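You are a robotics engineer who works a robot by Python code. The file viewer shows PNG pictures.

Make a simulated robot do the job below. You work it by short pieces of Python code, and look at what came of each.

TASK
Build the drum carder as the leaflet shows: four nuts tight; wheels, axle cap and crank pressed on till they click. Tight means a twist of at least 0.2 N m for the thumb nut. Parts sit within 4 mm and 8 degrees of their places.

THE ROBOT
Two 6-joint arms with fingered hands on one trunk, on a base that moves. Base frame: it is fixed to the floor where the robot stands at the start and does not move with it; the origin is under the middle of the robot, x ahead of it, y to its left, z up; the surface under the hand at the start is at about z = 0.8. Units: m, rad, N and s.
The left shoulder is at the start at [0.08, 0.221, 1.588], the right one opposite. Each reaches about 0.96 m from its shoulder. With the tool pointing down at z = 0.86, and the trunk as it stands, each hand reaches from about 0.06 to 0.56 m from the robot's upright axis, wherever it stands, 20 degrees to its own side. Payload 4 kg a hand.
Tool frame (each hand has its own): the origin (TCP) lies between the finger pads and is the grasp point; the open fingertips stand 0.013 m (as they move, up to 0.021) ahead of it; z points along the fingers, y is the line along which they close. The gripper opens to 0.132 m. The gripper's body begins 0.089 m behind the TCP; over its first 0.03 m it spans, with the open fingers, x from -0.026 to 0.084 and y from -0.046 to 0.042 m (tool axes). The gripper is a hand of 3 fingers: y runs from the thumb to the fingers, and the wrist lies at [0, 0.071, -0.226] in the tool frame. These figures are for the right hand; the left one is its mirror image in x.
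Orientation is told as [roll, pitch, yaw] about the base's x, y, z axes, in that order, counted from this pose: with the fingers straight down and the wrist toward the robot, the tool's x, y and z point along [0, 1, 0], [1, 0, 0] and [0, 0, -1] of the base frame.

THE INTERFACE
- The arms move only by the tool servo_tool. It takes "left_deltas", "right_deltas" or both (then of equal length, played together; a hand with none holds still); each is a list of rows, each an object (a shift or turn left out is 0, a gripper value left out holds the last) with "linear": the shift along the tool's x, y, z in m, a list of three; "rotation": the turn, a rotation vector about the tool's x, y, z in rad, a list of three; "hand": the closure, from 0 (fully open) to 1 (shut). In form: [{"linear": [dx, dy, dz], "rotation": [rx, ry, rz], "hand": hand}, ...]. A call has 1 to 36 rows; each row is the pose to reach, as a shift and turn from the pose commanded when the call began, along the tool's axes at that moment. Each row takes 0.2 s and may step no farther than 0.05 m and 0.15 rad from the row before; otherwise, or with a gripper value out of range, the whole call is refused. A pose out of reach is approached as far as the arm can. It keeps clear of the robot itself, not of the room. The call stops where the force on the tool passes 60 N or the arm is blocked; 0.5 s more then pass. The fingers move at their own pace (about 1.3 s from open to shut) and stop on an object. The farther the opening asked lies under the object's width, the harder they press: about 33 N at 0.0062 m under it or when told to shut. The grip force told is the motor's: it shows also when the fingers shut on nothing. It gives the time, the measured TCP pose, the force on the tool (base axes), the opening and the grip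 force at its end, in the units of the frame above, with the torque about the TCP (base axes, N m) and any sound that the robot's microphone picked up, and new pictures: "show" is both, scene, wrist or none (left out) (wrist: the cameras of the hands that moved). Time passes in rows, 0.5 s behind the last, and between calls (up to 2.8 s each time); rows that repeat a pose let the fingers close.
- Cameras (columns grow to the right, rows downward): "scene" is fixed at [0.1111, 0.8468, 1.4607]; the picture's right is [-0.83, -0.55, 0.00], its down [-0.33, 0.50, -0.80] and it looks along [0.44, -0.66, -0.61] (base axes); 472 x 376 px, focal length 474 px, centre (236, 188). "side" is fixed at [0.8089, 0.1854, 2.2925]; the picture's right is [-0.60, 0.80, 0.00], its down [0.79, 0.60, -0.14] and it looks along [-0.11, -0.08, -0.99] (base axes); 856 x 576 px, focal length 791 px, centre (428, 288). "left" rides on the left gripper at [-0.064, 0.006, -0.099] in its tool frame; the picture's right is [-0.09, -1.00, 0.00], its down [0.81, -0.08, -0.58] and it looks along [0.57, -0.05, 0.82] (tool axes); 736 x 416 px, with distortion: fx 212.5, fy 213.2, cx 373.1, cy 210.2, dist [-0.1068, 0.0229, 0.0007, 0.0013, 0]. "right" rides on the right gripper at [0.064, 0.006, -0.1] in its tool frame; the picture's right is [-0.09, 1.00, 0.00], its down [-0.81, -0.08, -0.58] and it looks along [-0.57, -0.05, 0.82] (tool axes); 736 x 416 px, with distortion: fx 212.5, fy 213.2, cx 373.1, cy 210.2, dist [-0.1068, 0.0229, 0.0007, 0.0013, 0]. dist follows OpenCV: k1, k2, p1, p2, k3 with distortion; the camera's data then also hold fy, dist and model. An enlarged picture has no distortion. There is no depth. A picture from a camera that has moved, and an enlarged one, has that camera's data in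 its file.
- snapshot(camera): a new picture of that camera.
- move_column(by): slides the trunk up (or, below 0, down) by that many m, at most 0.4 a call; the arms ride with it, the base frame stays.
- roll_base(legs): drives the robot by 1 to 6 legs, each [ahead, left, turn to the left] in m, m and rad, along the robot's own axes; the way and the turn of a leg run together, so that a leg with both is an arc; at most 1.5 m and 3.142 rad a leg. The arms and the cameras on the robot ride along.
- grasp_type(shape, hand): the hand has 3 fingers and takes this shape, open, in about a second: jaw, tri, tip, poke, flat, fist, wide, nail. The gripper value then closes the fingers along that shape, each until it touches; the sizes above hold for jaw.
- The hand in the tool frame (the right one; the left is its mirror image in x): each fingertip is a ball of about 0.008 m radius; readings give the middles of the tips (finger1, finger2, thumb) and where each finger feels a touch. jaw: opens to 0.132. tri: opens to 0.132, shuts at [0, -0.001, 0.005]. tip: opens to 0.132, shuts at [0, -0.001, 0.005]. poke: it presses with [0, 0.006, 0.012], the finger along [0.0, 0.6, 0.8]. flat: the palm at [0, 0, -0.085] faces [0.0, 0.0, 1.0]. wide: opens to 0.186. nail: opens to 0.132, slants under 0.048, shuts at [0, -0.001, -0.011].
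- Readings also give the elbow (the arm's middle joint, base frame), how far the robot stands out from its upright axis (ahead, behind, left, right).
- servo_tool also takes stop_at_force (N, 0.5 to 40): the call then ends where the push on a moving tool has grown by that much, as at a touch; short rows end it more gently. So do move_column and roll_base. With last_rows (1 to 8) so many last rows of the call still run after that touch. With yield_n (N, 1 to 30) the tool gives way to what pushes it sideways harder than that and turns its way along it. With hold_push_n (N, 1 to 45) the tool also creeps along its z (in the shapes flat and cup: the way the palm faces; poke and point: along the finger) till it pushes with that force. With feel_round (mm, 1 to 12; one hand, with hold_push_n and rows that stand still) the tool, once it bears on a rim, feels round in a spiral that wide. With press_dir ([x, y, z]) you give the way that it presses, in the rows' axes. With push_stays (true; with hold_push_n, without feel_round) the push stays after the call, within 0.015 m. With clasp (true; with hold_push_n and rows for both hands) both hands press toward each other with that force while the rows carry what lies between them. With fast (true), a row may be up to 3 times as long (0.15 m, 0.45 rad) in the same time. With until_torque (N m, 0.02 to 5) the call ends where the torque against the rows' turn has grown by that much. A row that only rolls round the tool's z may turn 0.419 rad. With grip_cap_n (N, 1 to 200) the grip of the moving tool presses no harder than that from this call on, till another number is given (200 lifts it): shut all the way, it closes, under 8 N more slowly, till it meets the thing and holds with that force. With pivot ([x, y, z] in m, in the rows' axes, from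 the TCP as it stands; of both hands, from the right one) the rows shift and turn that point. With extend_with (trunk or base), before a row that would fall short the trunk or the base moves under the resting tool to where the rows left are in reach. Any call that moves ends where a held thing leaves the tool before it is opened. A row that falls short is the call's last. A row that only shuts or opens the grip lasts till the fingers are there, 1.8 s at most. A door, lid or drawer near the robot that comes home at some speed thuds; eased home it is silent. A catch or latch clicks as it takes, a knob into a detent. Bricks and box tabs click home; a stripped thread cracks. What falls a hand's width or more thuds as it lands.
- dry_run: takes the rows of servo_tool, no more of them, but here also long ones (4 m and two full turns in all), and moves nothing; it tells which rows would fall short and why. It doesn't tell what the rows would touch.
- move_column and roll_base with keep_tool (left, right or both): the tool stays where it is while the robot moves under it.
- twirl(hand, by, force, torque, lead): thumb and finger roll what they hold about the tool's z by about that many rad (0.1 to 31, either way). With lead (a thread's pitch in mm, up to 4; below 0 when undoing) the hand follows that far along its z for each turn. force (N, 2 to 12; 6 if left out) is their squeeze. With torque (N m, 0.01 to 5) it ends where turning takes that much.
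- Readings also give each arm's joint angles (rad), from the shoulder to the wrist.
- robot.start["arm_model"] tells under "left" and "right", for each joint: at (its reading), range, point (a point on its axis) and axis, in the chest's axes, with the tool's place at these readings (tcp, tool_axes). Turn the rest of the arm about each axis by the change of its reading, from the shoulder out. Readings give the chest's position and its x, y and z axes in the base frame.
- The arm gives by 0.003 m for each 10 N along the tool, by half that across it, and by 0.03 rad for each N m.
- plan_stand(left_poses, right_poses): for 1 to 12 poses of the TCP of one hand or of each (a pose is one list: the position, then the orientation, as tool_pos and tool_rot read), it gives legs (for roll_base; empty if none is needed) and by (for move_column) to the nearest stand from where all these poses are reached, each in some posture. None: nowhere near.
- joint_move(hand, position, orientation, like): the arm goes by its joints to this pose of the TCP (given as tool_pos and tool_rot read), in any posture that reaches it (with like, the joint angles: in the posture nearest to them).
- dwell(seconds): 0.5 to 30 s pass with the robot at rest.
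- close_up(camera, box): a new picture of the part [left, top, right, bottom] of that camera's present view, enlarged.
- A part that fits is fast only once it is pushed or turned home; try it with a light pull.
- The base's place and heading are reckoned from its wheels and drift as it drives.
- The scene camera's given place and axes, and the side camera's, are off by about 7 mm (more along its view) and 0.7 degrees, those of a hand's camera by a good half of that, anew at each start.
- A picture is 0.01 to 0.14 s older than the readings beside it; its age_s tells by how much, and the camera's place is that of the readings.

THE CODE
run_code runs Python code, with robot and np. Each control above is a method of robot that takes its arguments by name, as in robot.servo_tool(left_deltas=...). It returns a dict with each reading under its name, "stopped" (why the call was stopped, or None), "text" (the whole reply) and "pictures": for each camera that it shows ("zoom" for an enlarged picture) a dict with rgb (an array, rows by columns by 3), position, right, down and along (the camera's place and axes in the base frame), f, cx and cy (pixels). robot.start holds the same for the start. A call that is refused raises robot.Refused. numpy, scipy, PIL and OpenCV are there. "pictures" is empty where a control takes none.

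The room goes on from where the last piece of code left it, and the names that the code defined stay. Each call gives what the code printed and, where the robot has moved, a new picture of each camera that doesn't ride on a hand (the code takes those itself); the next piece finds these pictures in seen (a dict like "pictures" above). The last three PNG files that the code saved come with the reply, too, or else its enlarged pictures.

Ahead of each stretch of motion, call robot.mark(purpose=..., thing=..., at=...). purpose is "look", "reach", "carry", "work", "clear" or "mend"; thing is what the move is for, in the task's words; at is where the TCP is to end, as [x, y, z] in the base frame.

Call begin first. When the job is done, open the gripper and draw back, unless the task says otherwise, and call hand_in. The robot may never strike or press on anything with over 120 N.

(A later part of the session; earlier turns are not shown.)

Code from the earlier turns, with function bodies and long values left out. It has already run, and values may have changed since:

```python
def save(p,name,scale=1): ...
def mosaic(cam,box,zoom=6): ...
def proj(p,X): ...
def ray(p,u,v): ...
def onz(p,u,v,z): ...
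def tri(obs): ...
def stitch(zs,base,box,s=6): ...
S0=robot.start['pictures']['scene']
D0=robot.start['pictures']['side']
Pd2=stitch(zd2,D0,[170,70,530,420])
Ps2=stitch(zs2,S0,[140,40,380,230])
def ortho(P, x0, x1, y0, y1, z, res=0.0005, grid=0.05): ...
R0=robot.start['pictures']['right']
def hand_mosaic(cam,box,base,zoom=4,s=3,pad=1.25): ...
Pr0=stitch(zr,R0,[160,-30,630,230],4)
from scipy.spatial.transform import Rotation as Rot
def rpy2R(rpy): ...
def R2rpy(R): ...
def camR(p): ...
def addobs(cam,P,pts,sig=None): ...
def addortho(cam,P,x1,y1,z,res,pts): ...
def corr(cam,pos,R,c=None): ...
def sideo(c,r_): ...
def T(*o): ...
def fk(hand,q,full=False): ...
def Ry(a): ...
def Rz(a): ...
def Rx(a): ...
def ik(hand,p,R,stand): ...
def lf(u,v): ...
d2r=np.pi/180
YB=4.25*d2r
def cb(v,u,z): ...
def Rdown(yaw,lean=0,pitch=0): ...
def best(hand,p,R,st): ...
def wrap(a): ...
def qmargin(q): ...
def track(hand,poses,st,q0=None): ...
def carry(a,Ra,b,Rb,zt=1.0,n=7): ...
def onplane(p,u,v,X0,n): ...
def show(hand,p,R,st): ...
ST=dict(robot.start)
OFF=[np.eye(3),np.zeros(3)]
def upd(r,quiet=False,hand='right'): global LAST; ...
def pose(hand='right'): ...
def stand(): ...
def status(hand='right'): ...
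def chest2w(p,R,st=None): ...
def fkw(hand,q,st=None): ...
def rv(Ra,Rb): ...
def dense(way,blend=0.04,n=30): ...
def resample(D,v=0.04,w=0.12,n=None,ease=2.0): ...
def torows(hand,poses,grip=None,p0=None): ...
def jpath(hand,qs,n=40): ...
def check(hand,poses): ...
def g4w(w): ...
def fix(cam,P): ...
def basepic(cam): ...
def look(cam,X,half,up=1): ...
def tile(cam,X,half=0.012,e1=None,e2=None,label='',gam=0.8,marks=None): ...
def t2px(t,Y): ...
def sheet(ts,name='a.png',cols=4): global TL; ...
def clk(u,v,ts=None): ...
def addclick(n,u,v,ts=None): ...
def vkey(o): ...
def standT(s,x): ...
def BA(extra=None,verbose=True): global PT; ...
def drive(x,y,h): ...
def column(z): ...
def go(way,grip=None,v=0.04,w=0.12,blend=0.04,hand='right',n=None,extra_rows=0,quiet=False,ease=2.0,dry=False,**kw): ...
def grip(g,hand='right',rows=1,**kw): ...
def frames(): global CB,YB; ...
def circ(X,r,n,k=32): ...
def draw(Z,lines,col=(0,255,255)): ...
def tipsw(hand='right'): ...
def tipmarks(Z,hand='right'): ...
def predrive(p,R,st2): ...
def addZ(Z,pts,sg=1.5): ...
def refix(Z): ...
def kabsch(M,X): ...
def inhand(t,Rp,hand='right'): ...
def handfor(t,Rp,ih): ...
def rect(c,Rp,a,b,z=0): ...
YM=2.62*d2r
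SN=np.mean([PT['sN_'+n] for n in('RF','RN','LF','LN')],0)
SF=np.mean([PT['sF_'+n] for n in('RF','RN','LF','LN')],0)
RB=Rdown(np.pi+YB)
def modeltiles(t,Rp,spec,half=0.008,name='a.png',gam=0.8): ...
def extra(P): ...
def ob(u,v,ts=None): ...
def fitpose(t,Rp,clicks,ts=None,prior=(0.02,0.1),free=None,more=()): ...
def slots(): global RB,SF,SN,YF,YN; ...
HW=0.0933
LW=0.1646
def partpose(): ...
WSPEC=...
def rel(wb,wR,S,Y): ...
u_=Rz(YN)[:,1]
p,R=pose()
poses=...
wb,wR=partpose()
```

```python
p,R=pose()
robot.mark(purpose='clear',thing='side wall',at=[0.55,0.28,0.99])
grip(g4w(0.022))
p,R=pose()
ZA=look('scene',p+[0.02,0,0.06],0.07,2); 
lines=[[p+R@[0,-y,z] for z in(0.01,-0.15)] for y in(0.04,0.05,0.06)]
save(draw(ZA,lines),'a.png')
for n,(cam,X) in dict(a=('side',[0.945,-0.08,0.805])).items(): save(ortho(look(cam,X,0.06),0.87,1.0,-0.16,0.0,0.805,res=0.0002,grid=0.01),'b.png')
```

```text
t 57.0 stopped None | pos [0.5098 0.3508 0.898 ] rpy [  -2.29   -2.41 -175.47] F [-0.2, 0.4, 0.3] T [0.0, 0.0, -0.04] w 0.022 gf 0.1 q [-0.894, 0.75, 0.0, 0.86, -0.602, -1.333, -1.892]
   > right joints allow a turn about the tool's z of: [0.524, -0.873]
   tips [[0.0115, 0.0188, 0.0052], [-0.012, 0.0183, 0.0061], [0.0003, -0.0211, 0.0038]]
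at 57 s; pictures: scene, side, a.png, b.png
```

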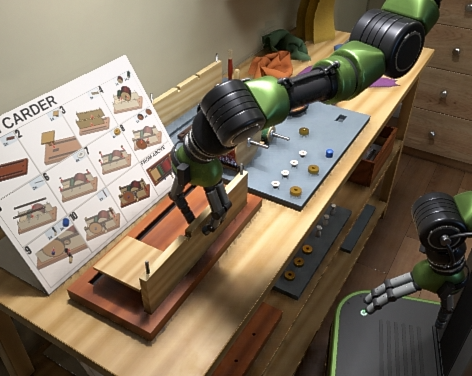

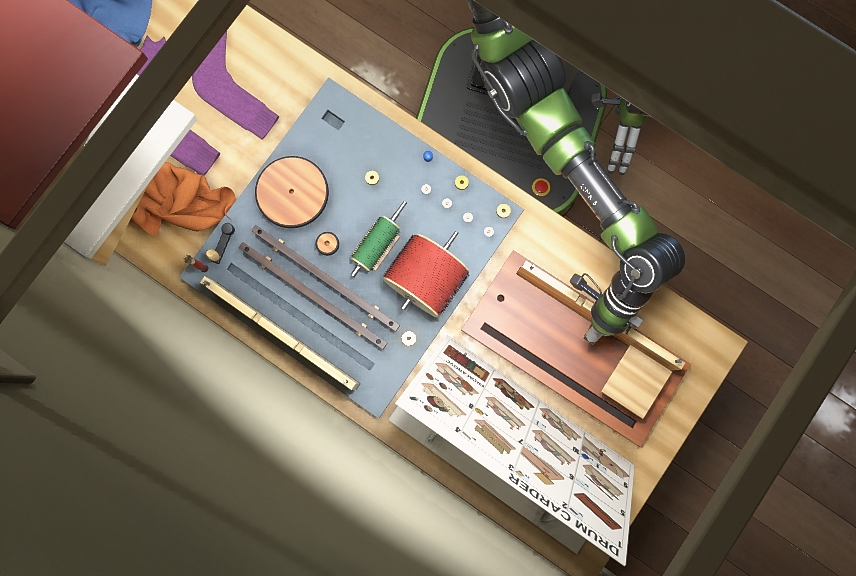

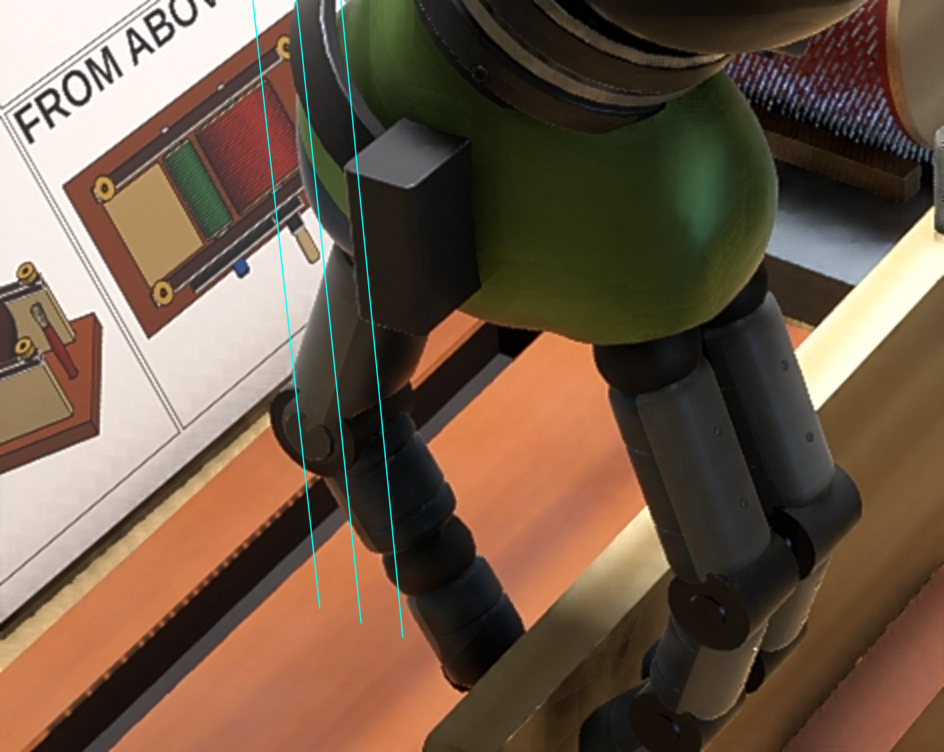

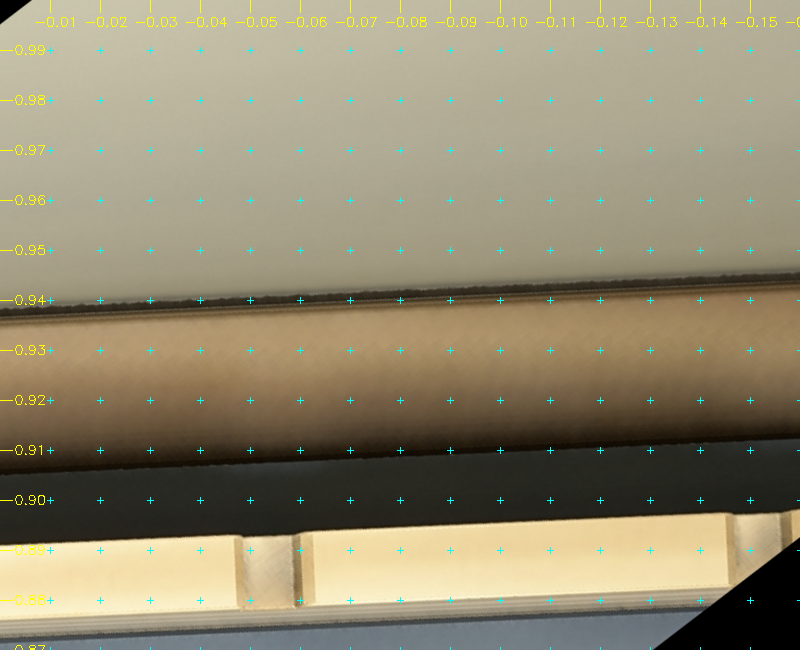

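```python
p,R=pose()
ts=[tile('right',p+R@[0.011,-0.045,-0.045],0.02,e1=R[:,1],e2=R[:,2],label='thumb knuckle',gam=0.6),tile('right',p+R@[0.023,0.040,-0.045],0.02,e1=R[:,1],e2=R[:,2],label='finger knuckle',gam=0.6),tile('right',p+R@[0.008,-0.02,-0.0],0.02,e1=R[:,1],e2=R[:,2],label='thumb tip',gam=0.6),tile('right',p+R@[0.020,0.02,-0.0],0.02,e1=R[:,1],e2=R[:,2],label='finger tip',gam=0.6)]
sheet(ts);
```

```text
at 57 s; pictures: a.png
```

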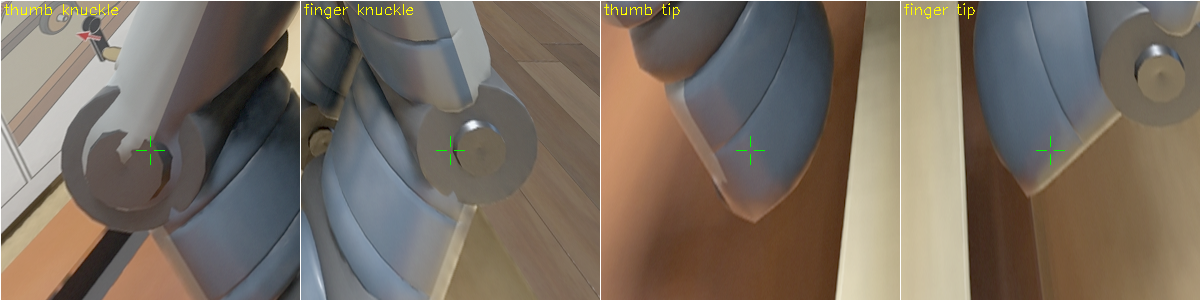

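```python
WF=(PT['studFL']+PT['studFR'])/2; print(WF)
RT3=Rdown(np.pi+YM,0,3*d2r); print(RT3[:,2])
robot.mark(purpose='reach',thing='side wall',at=[*WF[:2],0.895])
go([(p+[0,0,0.06],R),([0.60,0.17,1.0],RB),([0.75,-0.04,1.0],RT3),([WF[0]-0.012,WF[1],0.965],RT3),([WF[0]-0.003,WF[1],0.922],RT3)],grip=g4w(0.021),blend=[0.03,0.08,0.06,0.02],ease=3)
p,R=pose(); save(look('right',p+[0,0,0.0],0.09,1.3),'b.png')
nm=['studFL','nutA','railF_L','smallw']
sheet([tile('right',PT[n],0.012,label=n) for n in nm]);
```

```text
[ 0.88276002 -0.08477503  0.92836724]
[ 0.05228125  0.00239237 -0.99862953]
  IK: lim margin 0.14, maxstep 0.17, end q [ 0.05  0.56  0.    1.24 -0.2  -1.07 -2.85] min|q6| 1.07
t 62.5 stopped None | pos [ 0.8804 -0.0829  0.9188] rpy [   0.23    3.09 -176.91] F [-0.1, 0.2, -0.2] T [-0.01, 0.0, 0.0] w 0.0221 gf 0.0 q [0.051, 0.552, 0.0, 1.255, -0.197, -1.077, -2.861]
   > right joints allow a turn about the tool's z of: [1.745, 0.0]
at 63 s; pictures: scene, side, b.png, a.png
```

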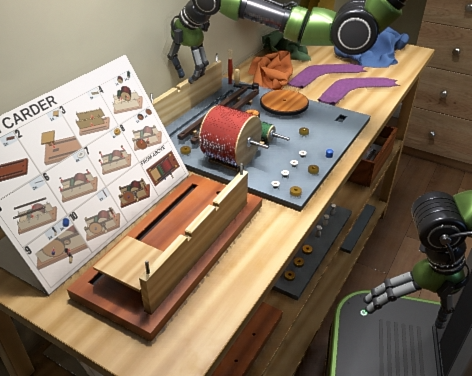

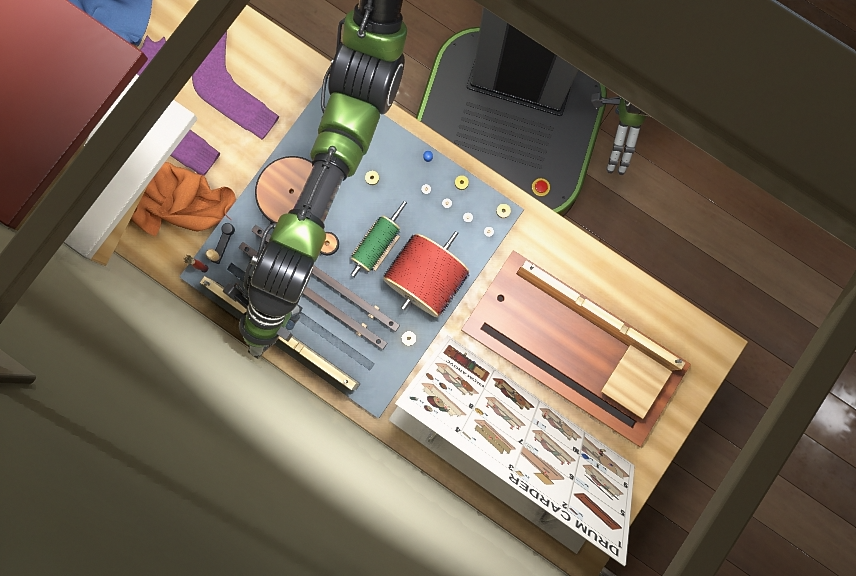

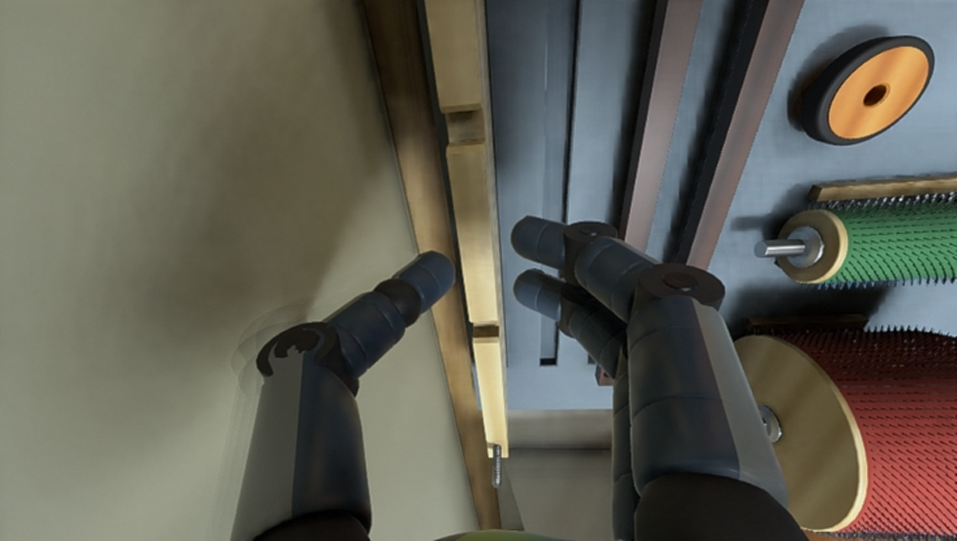

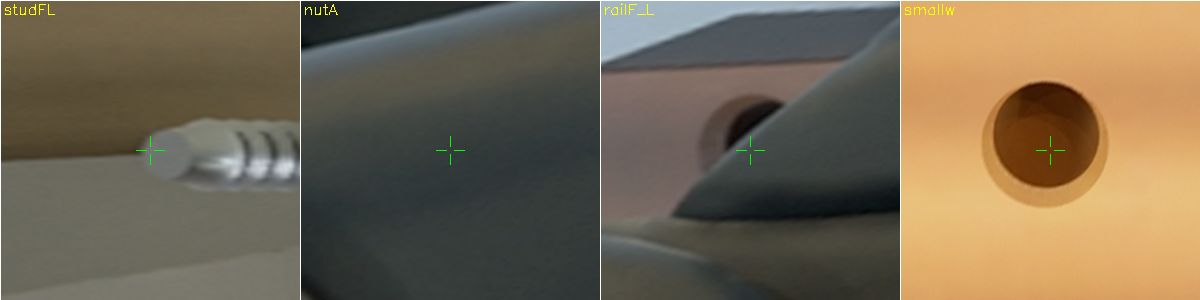

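```python
go([([WF[0]-0.0005,WF[1],0.912],RT3),([WF[0]-0.0005,WF[1],0.896],RT3)],v=0.012,stop_at_force=8)
assert ST['stopped'] is None
grip(1.0,grip_cap_n=33)
assert 0.006<ST['right_grip_width']<0.016
p,R=pose()
Q_ST=(0.090,0.12,stand()[2],1.40)
RB3=Rdown(np.pi+YB,0,0)
tgt=predrive([*SF[:2],1.065],RB3,Q_ST)
robot.mark(purpose='carry',thing='side wall',at=[*SF[:2],0.90])
go([(p+[0,0,0.03],R),([0.82,-0.075,1.01],R),([0.74,-0.03,1.068],R),tgt],blend=[0.010,0.04,0.05],v=0.035,ease=3)
drive(*Q_ST[:3])
p,R=pose(); wt=p+[0,0,0.008]; wR=R@Rdown(np.pi).T@Ry(-1*d2r); wb=wt+wR@[0,0,-HW]
modeltiles(wb,wR,WSPEC,0.012);
```

```text
t 64.1 stopped None | pos [ 0.8818 -0.0854  0.8973] rpy [ 6.0000e-02  3.0900e+00 -1.7748e+02] F [0.2, -0.6, 0.6] T [0.01, 0.02, -0.03] w 0.0221 gf 0.1 q [0.054, 0.55, 0.0, 1.19, -0.209, -1.016, -2.84]
   > right joints allow a turn about the tool's z of: [1.571, 0.0]
t 65.8 stopped None | pos [ 0.8816 -0.0843  0.8983] rpy [   0.      2.75 -177.48] F [-0.9, -0.2, 0.4] T [0.03, 0.1, -0.01] w 0.0109 gf 33.0 q [0.052, 0.552, 0.0, 1.185, -0.208, -1.016, -2.838]
   > right_touch: [[0.0106, 0.0055, 0.0052], [-0.0116, 0.0061, 0.005], [0.0, -0.0074, 0.0032]]
   > right joints allow a turn about the tool's z of: [1.571, 0.0]
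   tips [[0.012, 0.0113, 0.0047], [-0.0113, 0.0107, 0.0055], [0.0007, -0.0133, 0.003]]
  IK: lim margin 0.14, maxstep 0.13, end q [-0.56  0.57  0.    1.68 -0.5  -1.72 -2.52] min|q6| 1.03
t 70.2 stopped None | pos [0.6414 0.1581 1.0636] rpy [  -0.52    0.46 -176.05] F [0.3, 0.3, -3.3] T [0.02, 0.02, 0.02] w 0.0106 gf 33.0 q [-0.555, 0.557, 0.0, 1.702, -0.508, -1.717, -2.512]
   > right_touch: [[0.0119, 0.0057, 0.0038], [-0.0119, 0.006, 0.0046], [0.0002, -0.0078, 0.0031]]
   > right joints allow a turn about the tool's z of: [0.698, -0.524]
t 72.3 stopped None | pos [0.632  0.3579 1.0632] rpy [   0.      0.29 -176.27] F [-0.1, -1.1, -2.3] T [-0.04, 0.03, 0.02] w 0.011 gf 33.5 q [-0.557, 0.562, 0.0, 1.695, -0.51, -1.721, -2.513]
   > right_touch: [[0.0109, 0.0064, 0.004], [-0.0121, 0.007, 0.0053], [0.0, -0.0082, 0.0037]]
stand [0.09   0.1192 0.3604 1.4002]
at 72 s; pictures: scene, side, a.png
```

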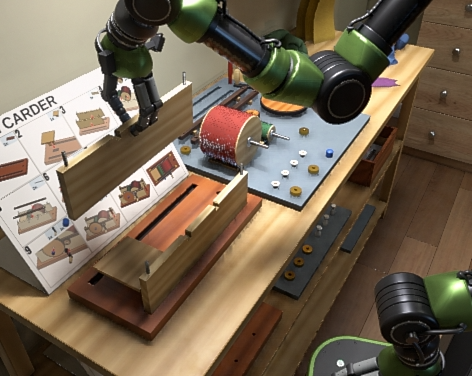

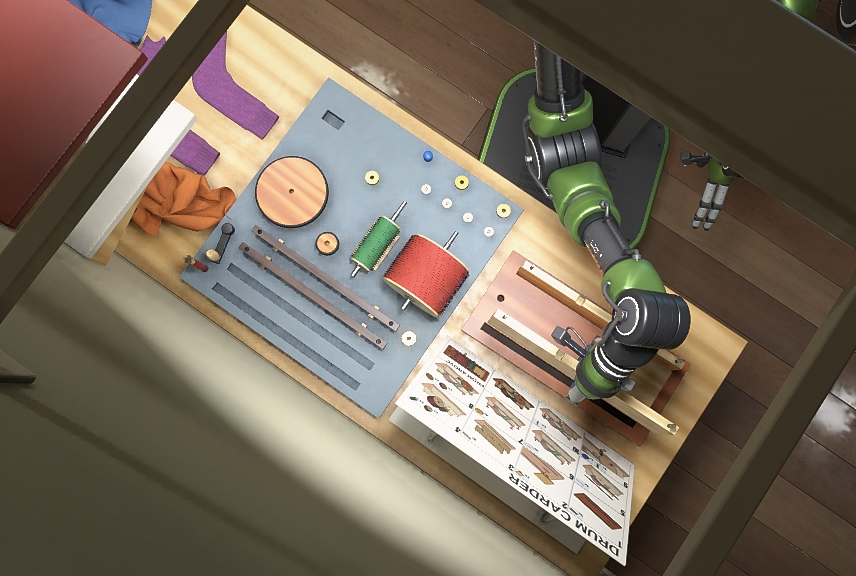

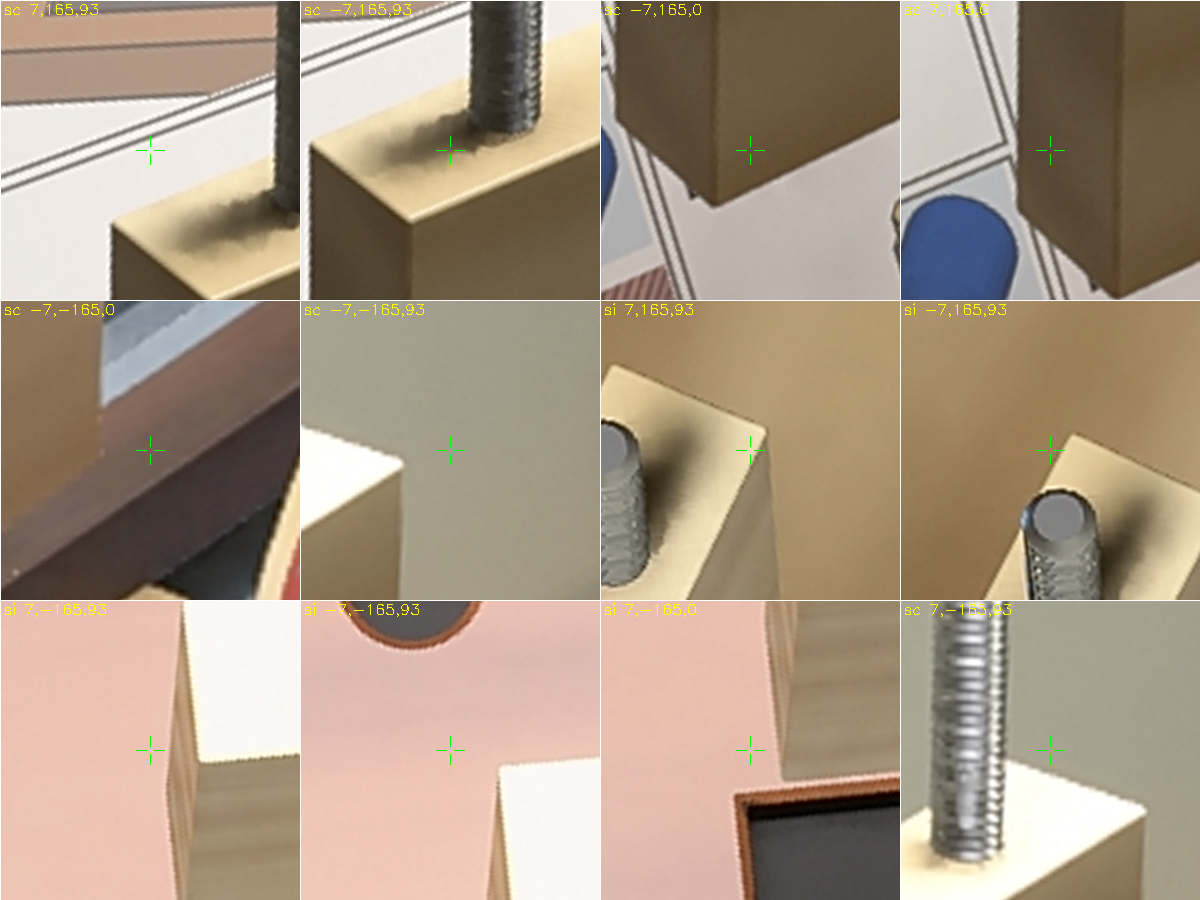

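```python
wb,wR=fitpose(wb,wR,[(111,224),(412,222),(716,207),(1019,214),(102,455),(404,464),(766,430),(1072,433),(200,763),(499,767),(783,778)]); rel(wb,wR,SF,YF)
IH=inhand(wb,wR); u_=Rz(YF)[:,1]; v_=Rz(YF)[:,0]
RW=Rz(YF)@Rx(-1*d2r)
go([handfor(SF+v_*0.001-u_*0.002+[0,0,0.06],RW,IH),handfor(SF-u_*0.002+[0,0,0.007],RW,IH)],v=0.022,blend=0.01,ease=3)
wb,wR=partpose(); rel(wb,wR,SF,YF)
WS2=[('scene',(.007,LW,HW)),('scene',(-.007,LW,HW)),('scene',(-.007,LW,0)),('scene',(.007,LW,0)),('scene',(-.007,-LW,0)),('scene',(-.007,-LW,HW)),('side',(.007,LW,HW)),('side',(.007,LW,0)),('side',(.007,-LW,HW)),('side',(-.007,-LW,HW)),('side',(.007,-LW,0))]
modeltiles(wb,wR,WS2,0.008,gam=0.65);
```

```text
fit d(mm) [ 1.7  2.5 -2.9] rot(deg) [-0.94 -1.92 -0.12] res mm [0.  0.3 0.3 0.5 0.3 0.2 0.3 0.2 0.2 0.1 0.2] free 0.0
rel mm [  2.5   1.3 150.4] deg [-0.94 -1.92 -0.14] ends [[3.0, 165.8, 147.8], [2.1, -163.3, 153.1]]
  IK: lim margin 0.29, maxstep 0.05, end q [-0.54  0.42  0.    1.47 -0.48 -1.43 -2.36] min|q6| 1.43
t 74.7 stopped None | pos [0.6319 0.3551 0.92  ] rpy [-1.100e-01 -1.780e+00 -1.761e+02] F [-0.6, 0.0, -2.9] T [-0.01, -0.01, -0.01] w 0.0105 gf 33.3 q [-0.541, 0.422, 0.0, 1.478, -0.478, -1.428, -2.358]
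   > right_touch: [[0.0109, 0.0057, 0.0038], [-0.0122, 0.0062, 0.0051], [-0.001, -0.0073, 0.0031]]
   > right joints allow a turn about the tool's z of: [1.047, -0.524]
rel mm [-1.  -1.3  7.2] deg [-0.81  0.14  0.03] ends [[-1.1, 163.3, 4.8], [-0.9, -165.9, 9.5]]
at 75 s; pictures: scene, side, a.png
```

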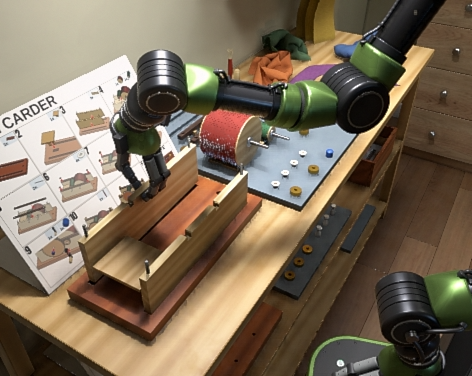

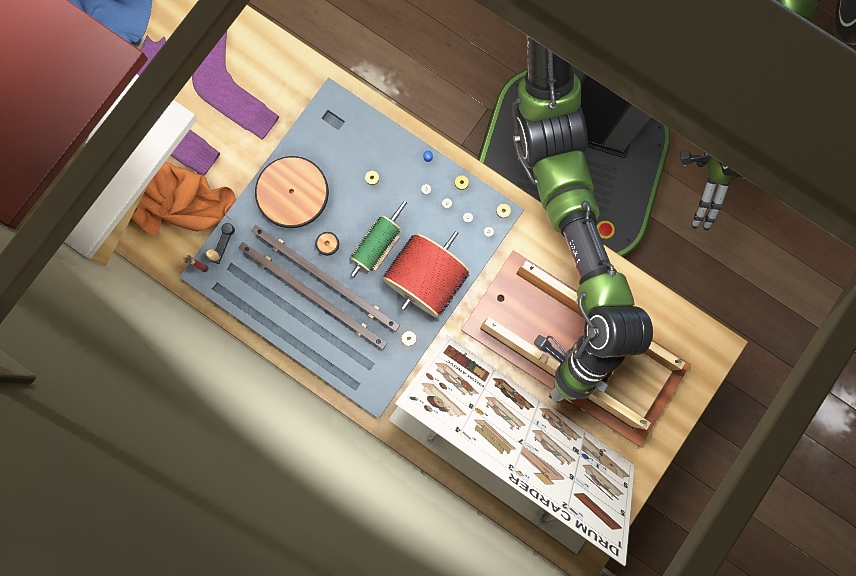

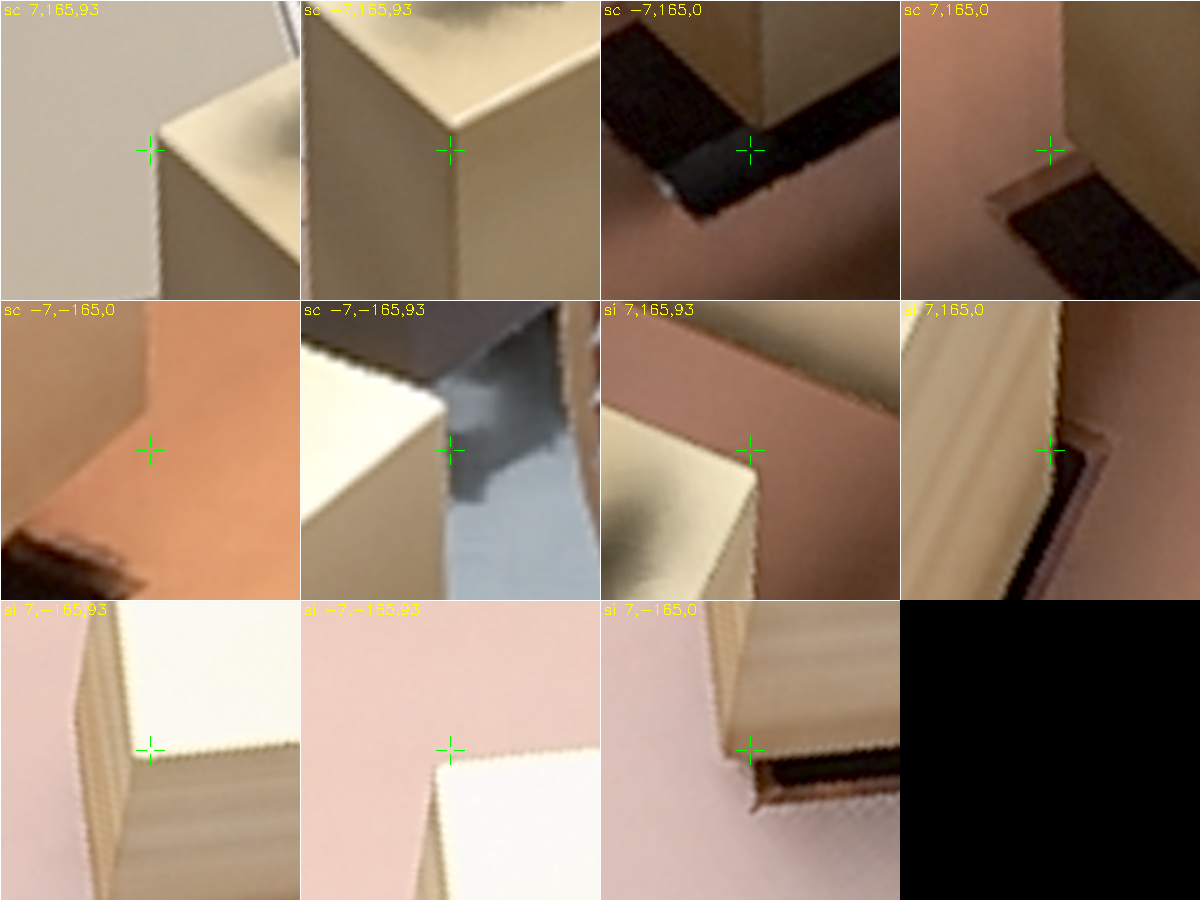

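```python
wb,wR=fitpose(wb,wR,[(160,134),(453,128),(760,132),(1064,139),(148,410),(446,406),(757,472),(1054,470),(134,758),(436,765),(726,757)]); rel(wb,wR,SF,YF)
IH=inhand(wb,wR)
def wp(y,z,tilt): return handfor(SF+u_*y+[0,0,z],Rz(YF)@Rx(tilt*d2r),IH)
poses=[wp(-0.0022,0.006,-1.1),wp(-0.0022,0.003,-1.2),wp(-0.002,0.0005,-1.2),wp(-0.0007,0.0,-1.2),wp(0.0008,-0.0005,-1.1),wp(0.0012,-0.002,-0.8),wp(0.0012,-0.004,-0.5),wp(0.0010,-0.007,-0.2),wp(0.0007,-0.010,0),wp(0.0005,-0.013,0),wp(0.0005,-0.015,0)]
r=upd(robot.servo_tool(right_deltas=torows('right',poses),stop_at_force=12))
wb,wR=partpose(); rel(wb,wR,SF,YF)
modeltiles(SF+[0,0,-0.013],Rz(YF),[WSPEC[i] for i in(1,5,7,9)],0.010,gam=0.65);
```

```text
fit d(mm) [ 0.6 -1.2  1. ] rot(deg) [-1.07  0.29  0.06] res mm [0.3 0.2 0.2 0.4 0.3 0.3 0.2 0.3 0.3 0.1 0.2] free 0.0
rel mm [-0.5 -2.6  8.2] deg [-1.07  0.29  0.04] ends [[-0.6, 162.0, 5.1], [-0.3, -167.1, 11.2]]
t 77.4 stopped None | pos [0.6323 0.357  0.8997] rpy [  -0.92   -1.32 -176.1 ] F [0.0, 0.0, 2.1] T [0.02, 0.0, 0.04] w 0.0106 gf 32.6 q [-0.541, 0.407, 0.0, 1.44, -0.48, -1.365, -2.325]
   > right_touch: [[0.0113, 0.0058, 0.0038], [-0.0114, 0.0062, 0.0046], [-0.0006, -0.0074, 0.0029]]
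   > right joints allow a turn about the tool's z of: [1.222, -0.524]
rel mm [  0.9   0.5 -12.1] deg [-0.27 -0.18  0.02] ends [[0.8, 165.1, -12.9], [0.9, -164.1, -11.3]]
at 77 s; pictures: scene, side, a.png
```

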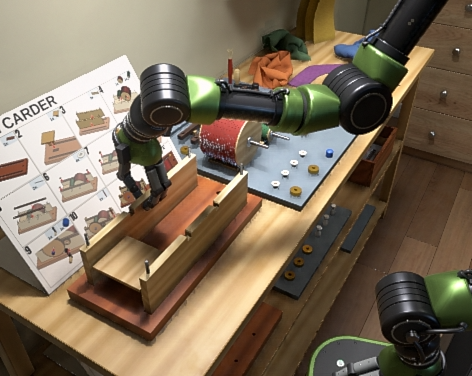

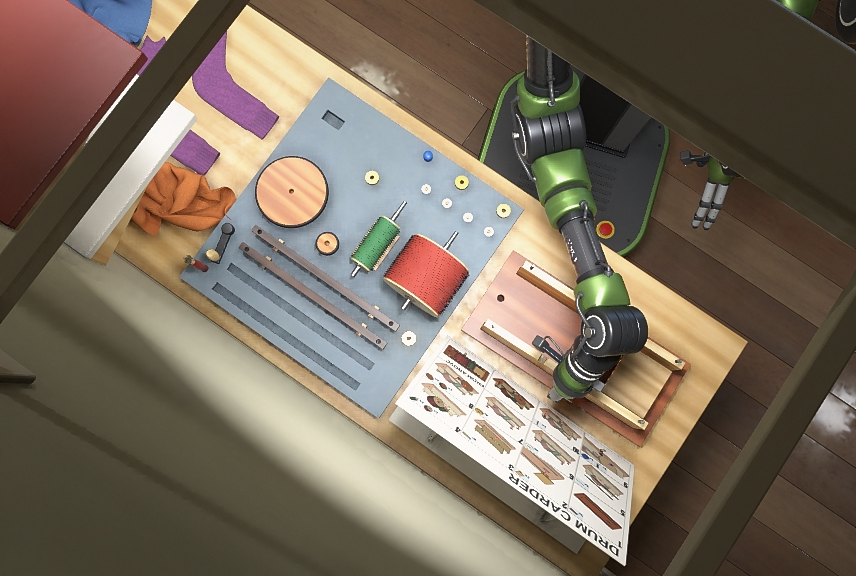

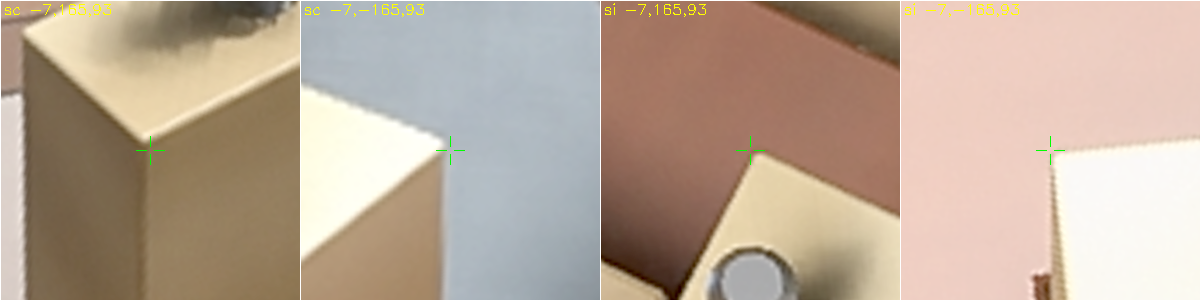

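```python
robot.mark(purpose='clear',thing='side wall',at=[0.632,0.357,0.96])
grip(g4w(0.03))
Pd2.update(raw=(D0['position'],camR(D0)),cam='side'); Ps2.update(raw=(S0['position'],camR(S0)),cam='scene'); Pr0.update(raw=(R0['position'],camR(R0)),cam='right')
Df=fix('side',{k:v for k,v in Pd2.items()}); Sf=fix('scene',Ps2)
_o=[OFF[0].copy(),OFF[1].copy()]; OFF[0],OFF[1]=np.eye(3),np.zeros(3); Rf=fix('right',Pr0); OFF[0],OFF[1]=_o
print(PT['axS'],PT['axB'])
zs_,zb_=PT['axS'][2],PT['axB'][2]
for n,z_,pts in[('small',zs_,[(619,597),(632,967),(635,1035),(567,660),(676,657),(576,915),(686,912),(620,649)]),('big',zb_,[(333,614),(347,994),(349,1065),(178,686),(495,677),(187,942),(505,933),(335,667)])]:
    print(n,[np.round(onz(*sideo(*q),z_)[:2],4).tolist() for q in pts])
ZA=look('scene',[0.60,-0.05,0.83],0.02,2.5); save(ZA,'a.png')
save(ortho(look('side',[0.647,-0.055,0.83],0.06),0.54,0.74,-0.11,0.02,0.825,res=0.0002,grid=0.01),'b.png')
for z_ in(0.816,0.821,0.826): print(z_,[np.round(onz(Rf,u,v,z_),4).tolist() for u,v in[(658,92),(667,99),(651,50)]])
```

```text
t 79.5 stopped None | pos [0.6325 0.3568 0.9   ] rpy [  -0.92   -1.43 -176.05] F [-0.6, 1.0, -0.6] T [-0.02, -0.04, 0.0] w 0.031 gf 0.1 q [-0.541, 0.407, 0.0, 1.442, -0.48, -1.368, -2.327]
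   > right joints allow a turn about the tool's z of: [1.222, -0.524]
   tips [[0.0118, 0.022, 0.005], [-0.0121, 0.0236, 0.0051], [-0.0006, -0.0232, 0.0039]]
[ 0.54964602 -0.05954892  0.84511449] [0.54421712 0.05537875 0.88342053]
small [[0.7201, -0.052], [0.5761, -0.0582], [0.5496, -0.0595], [0.6954, -0.0319], [0.6969, -0.0744], [0.5961, -0.0362], [0.5977, -0.079], [0.6998, -0.0525]]
big [[0.715, 0.0628], [0.571, 0.0563], [0.5441, 0.0553], [0.6872, 0.1213], [0.6917, 0.0012], [0.5902, 0.1171], [0.5947, -0.0034], [0.6949, 0.0618]]
0.816 [[0.6069, -0.0834, 0.816], [0.609, -0.0849, 0.816], [0.6068, -0.0755, 0.816]]
0.821 [[0.6076, -0.0844, 0.821], [0.6097, -0.0859, 0.821], [0.6076, -0.0767, 0.821]]
0.826 [[0.6084, -0.0854, 0.826], [0.6104, -0.0869, 0.826], [0.6083, -0.0778, 0.826]]
at 79 s; pictures: scene, side, a.png, b.png
```

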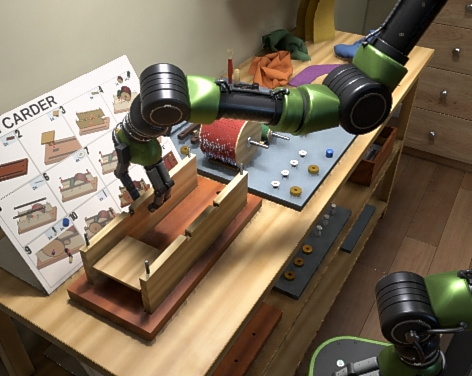

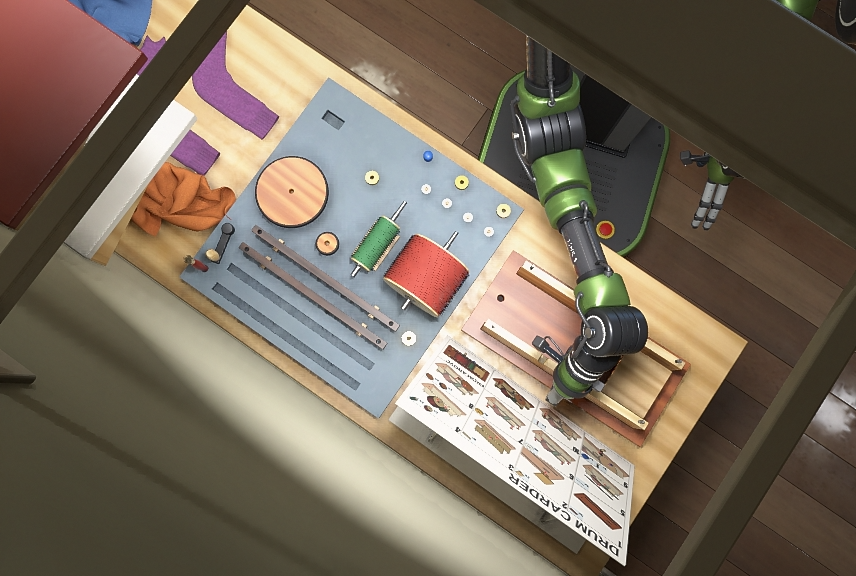

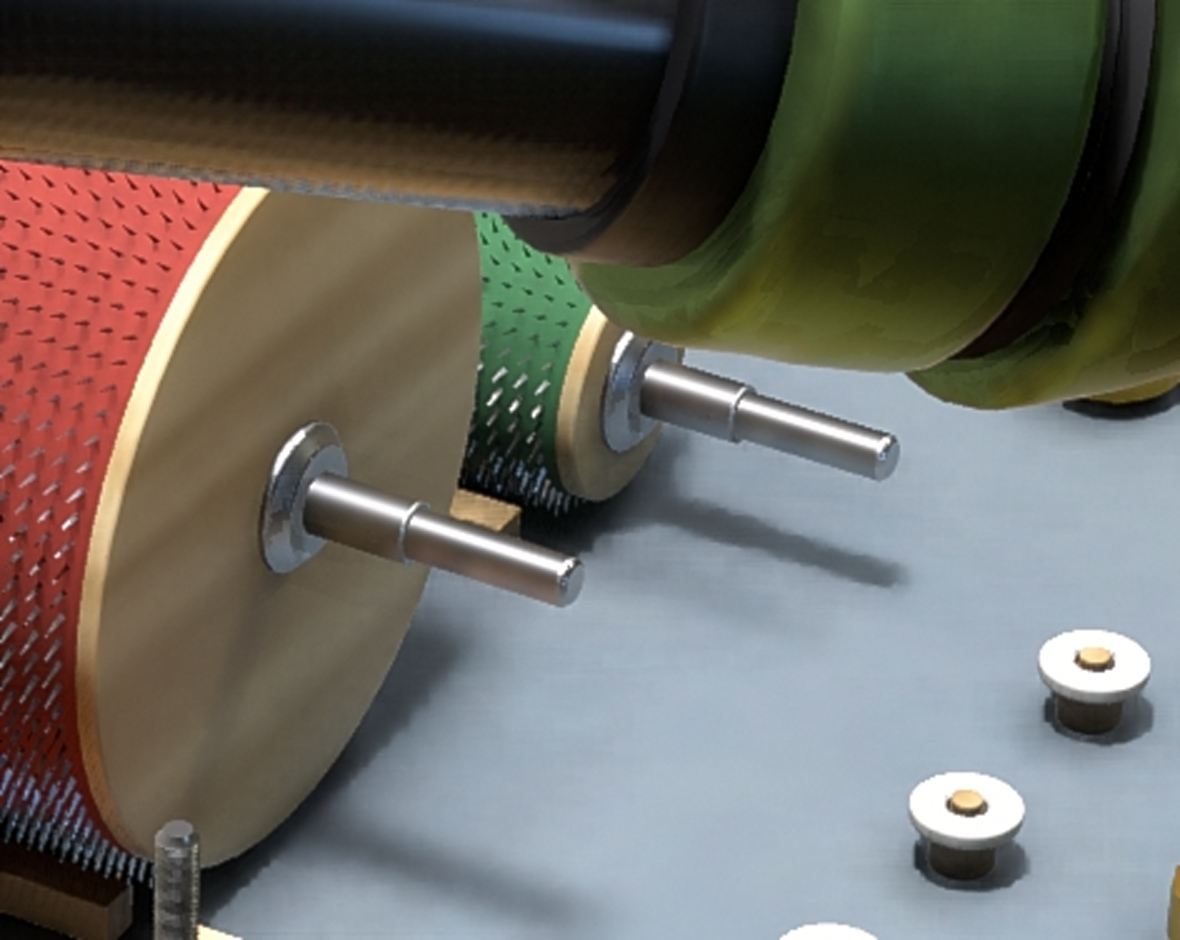

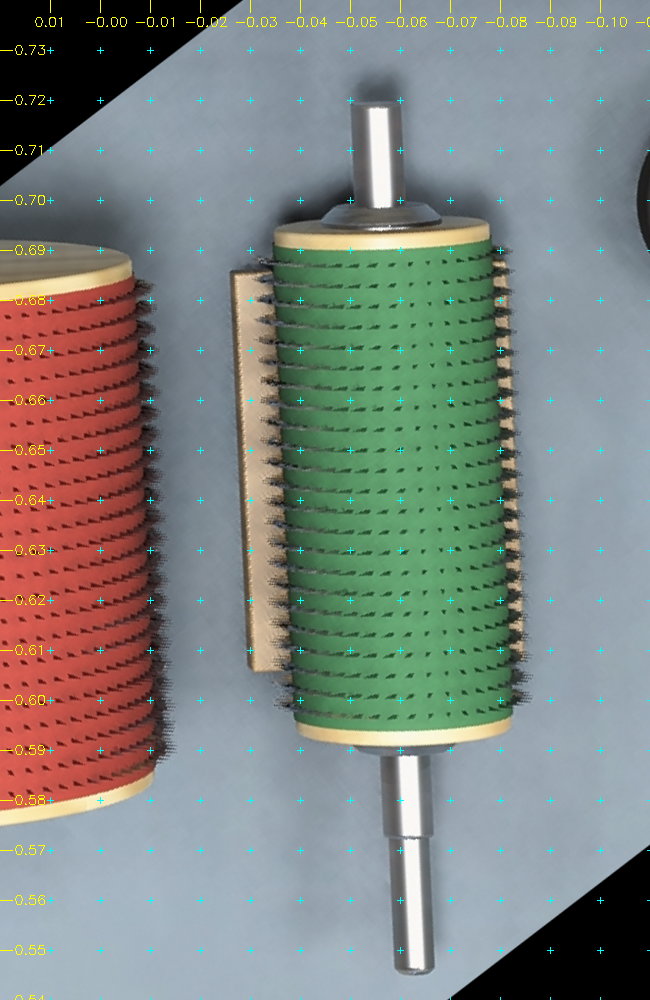

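```python
print('strip',onplane(ZA,521,507,[0.606,0,0],np.array([1,0,0.])))
DS=np.array([0.6465,-0.0553,zs_]); DB=np.array([0.6410,0.0594,zb_]); YD=2.55*d2r
RS=Rdown(1.5*np.pi+YD,0,20*d2r); print(RS)
NS=cb(0,0.046,0.90); NB=cb(0,-0.046,0.90)
def handpts(p,R,op=0.06):
    o=op/2
    P=[[0,-o-.008,.013],[.02,o+.008,.013],[-.02,o+.008,.013],[0,-.047-o*.4-.01,-.045],[.022,.045+o*.4,-.045],[-.022,.045+o*.4,-.045],[.084,.006,-.09],[.084,.006,-.12],[-.05,-.02,-.09],[0,-.046,-.11],[0,.05,-.1]]
    return np.array(P)@R.T+p
def armpts(hand,q):
    _,_,pts=fk(hand,q,True); return [chest2w(x,np.eye(3))[0] for x in(pts[1],pts[3],pts[5])]
def leafgap(X):  # distance in front of the leaflet's plane, inf if beside it
    X=np.atleast_2d(X); n=np.array([-0.858,-0.04,0.51]); d=(X-[0.699,0.154,0.802])@n
    return np.where((X[:,1]>0.13)&(X[:,2]<1.08),d,9).min()
def pathinfo(poses,op=0.06,hand='right',step=3):
    m,Q=track(hand,poses,stand(),ST[hand+'_joint angles'])
    for i in list(range(0,len(poses),step))+[len(poses)-1]:
        p,R=poses[i]; H=handpts(p,R,op); s,e,w=armpts(hand,Q[i])
        print(i,np.round(p,3),'z',np.round(R[:,2],2),'low %.3f leaf %.3f'%(H[:,2].min(),leafgap(H)),'wrist',np.round(w,2),'elbow',np.round(e,2),'q567',np.round(Q[i][4:],1))
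hov=DS-RS[:,2]*0.075
for X in(hov,DS-RS[:,2]*0.005): show('right',X,RS,stand())
show('right',NS,Rdown(1.5*np.pi+YB,0,20*d2r),stand())
def jseg(hand,qs,n=30):
    out=[]
    for t in np.linspace(0,1,n):
        B=[np.array(q,float) for q in qs]
        while len(B)>1: B=[B[i]*(1-t)+B[i+1]*t for i in range(len(B)-1)]
        out.append(fkw(hand,B[0]))
    return out
def qof(p,R,like,hand='right'):
    s=[a[0] for a in ik(hand,p,R,stand())]; return min(s,key=lambda q:np.abs(q-like).sum())
def viaj(a,b,qa,qb,mid=None,hand='right',n=40):
    """joint path between poses a and b, with the model's error blended out"""
    D=jseg(hand,[qa]+([mid] if mid is not None else [])+[qb],n)
    ea,eb=a[0]-D[0][0],b[0]-D[-1][0]; ra,rb=rv(D[0][1],a[1]),rv(D[-1][1],b[1])
    return [(p+ea*(1-t)+eb*t,R@Rot.from_rotvec(ra*(1-t)+rb*t).as_matrix()) for (p,R),t in zip(D,np.linspace(0,1,n))]
p,R=pose(); a=(p+[-0.005,-0.01,0.085],R); b=(DS-RS[:,2]*0.13,RS)
qa=qof(*a,ST['right_joint angles']); qb=best('right',*b,stand())[0]; print(qa,qb)
mid=(qa+qb)/2+np.array([0,0.25,0,0.1,0,-0.2,0])
D=dense([(p,R),a])+viaj(a,b,qa,qb,mid)+dense([b,(hov,RS)])
PS=resample(D,v=0.045,w=0.145,ease=2); print(len(PS)); pathinfo(PS)
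```

```text
strip [ 0.606      -0.03775793  0.82695217]
[[ 0.99900978  0.04180806 -0.01521689]
 [ 0.0444912  -0.93876211  0.34168147]
 [ 0.         -0.34202014 -0.93969262]]
    right [ 0.74  0.18  0.    1.69  1.13 -2.08  1.64] m -0.07 d 0.534
    right [ 0.74  0.18  0.    1.69 -2.01  2.08 -1.5 ] m -0.07 d 0.534
    right [ 0.69  0.14  0.    1.55  1.05 -1.95  1.49] m 0.05 d 0.566
    right [ 0.69  0.14  0.    1.55 -2.09  1.95 -1.65] m 0.05 d 0.566
    right [-0.39  0.22  0.    1.58  0.83 -1.15  2.17] m 0.83 d 0.558
    right [-0.39  0.22  0.    1.58 -2.31  1.15 -0.97] m 0.55 d 0.558
[-0.53217432  0.43870032  0.          1.64113792 -0.46581529 -1.57737447
 -2.43750169] [ 0.77880508  0.23556238  0.          1.768145    1.21330229 -2.16730521
  1.77045782]
41
0 [0.632 0.356 0.911] z [-0.03  0.01 -1.  ] low 0.897 leaf 0.066 wrist [0.57 0.35 1.14] elbow [0.36 0.08 1.07] q567 [-0.5 -1.4 -2.3]
3 [0.633 0.349 0.99 ] z [-0.06  0.11 -0.99] low 0.975 leaf 0.104 wrist [0.58 0.33 1.22] elbow [0.37 0.09 1.08] q567 [-0.4 -1.6 -2.3]
6 [0.653 0.354 1.01 ] z [-0.11  0.37 -0.92] low 0.989 leaf 0.093 wrist [0.61 0.29 1.23] elbow [0.39 0.08 1.08] q567 [-0.3 -1.7 -2. ]
9 [0.683 0.349 1.036] z [-0.06  0.6  -0.8 ] low 1.008 leaf 0.084 wrist [0.65 0.25 1.25] elbow [0.41 0.07 1.08] q567 [-0.2 -1.7 -1.7]
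12 [0.72  0.33  1.061] z [ 0.06  0.75 -0.66] low 1.028 leaf 0.075 wrist [0.67 0.2  1.26] elbow [0.42 0.05 1.09] q567 [-0.  -1.8 -1.3]
15 [0.759 0.296 1.081] z [ 0.23  0.8  -0.55] low 1.043 leaf 0.060 wrist [0.7  0.16 1.26] elbow [0.43 0.03 1.09] q567 [ 0.1 -1.9 -1. ]
18 [0.794 0.246 1.091] z [ 0.42  0.77 -0.48] low 1.051 leaf 0.045 wrist [0.72 0.1  1.26] elbow [0.44 0.01 1.08] q567 [ 0.3 -1.9 -0.6]
21 [0.819 0.185 1.089] z [ 0.57  0.67 -0.48] low 1.050 leaf 0.032 wrist [0.73 0.05 1.26] elbow [ 0.44 -0.02  1.08] q567 [ 0.4 -2.  -0.3]
24 [0.828 0.118 1.075] z [ 0.65  0.52 -0.55] low 1.040 leaf 9.000 wrist [ 0.73 -0.01  1.25] elbow [ 0.43 -0.04  1.08] q567 [ 0.5 -2.   0.1]
27 [0.819 0.052 1.051] z [ 0.64  0.38 -0.66] low 1.024 leaf 9.000 wrist [ 0.73 -0.06  1.24] elbow [ 0.43 -0.06  1.07] q567 [ 0.7 -2.1  0.5]
30 [ 0.79  -0.008  1.023] z [ 0.54  0.27 -0.79] low 1.004 leaf 9.000 wrist [ 0.72 -0.12  1.22] elbow [ 0.41 -0.08  1.06] q567 [ 0.8 -2.1  0.8]
33 [ 0.744 -0.056  0.996] z [ 0.36  0.24 -0.9 ] low 0.974 leaf 9.000 wrist [ 0.7  -0.17  1.2 ] elbow [ 0.39 -0.1   1.06] q567 [ 1.  -2.1  1.2]
36 [ 0.686 -0.088  0.975] z [ 0.13  0.28 -0.95] low 0.949 leaf 9.000 wrist [ 0.67 -0.22  1.17] elbow [ 0.37 -0.11  1.05] q567 [ 1.1 -2.2  1.6]
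39 [ 0.648 -0.085  0.926] z [-0.02  0.34 -0.94] low 0.901 leaf 9.000 wrist [ 0.65 -0.23  1.11] elbow [ 0.34 -0.1   1.04] q567 [ 1.1 -2.1  1.7]
40 [ 0.648 -0.081  0.916] z [-0.02  0.34 -0.94] low 0.890 leaf 9.000 wrist [ 0.65 -0.22  1.1 ] elbow [ 0.34 -0.1   1.04] q567 [ 1.1 -2.1  1.6]
at 79 s; pictures: none, as the robot has not moved
```

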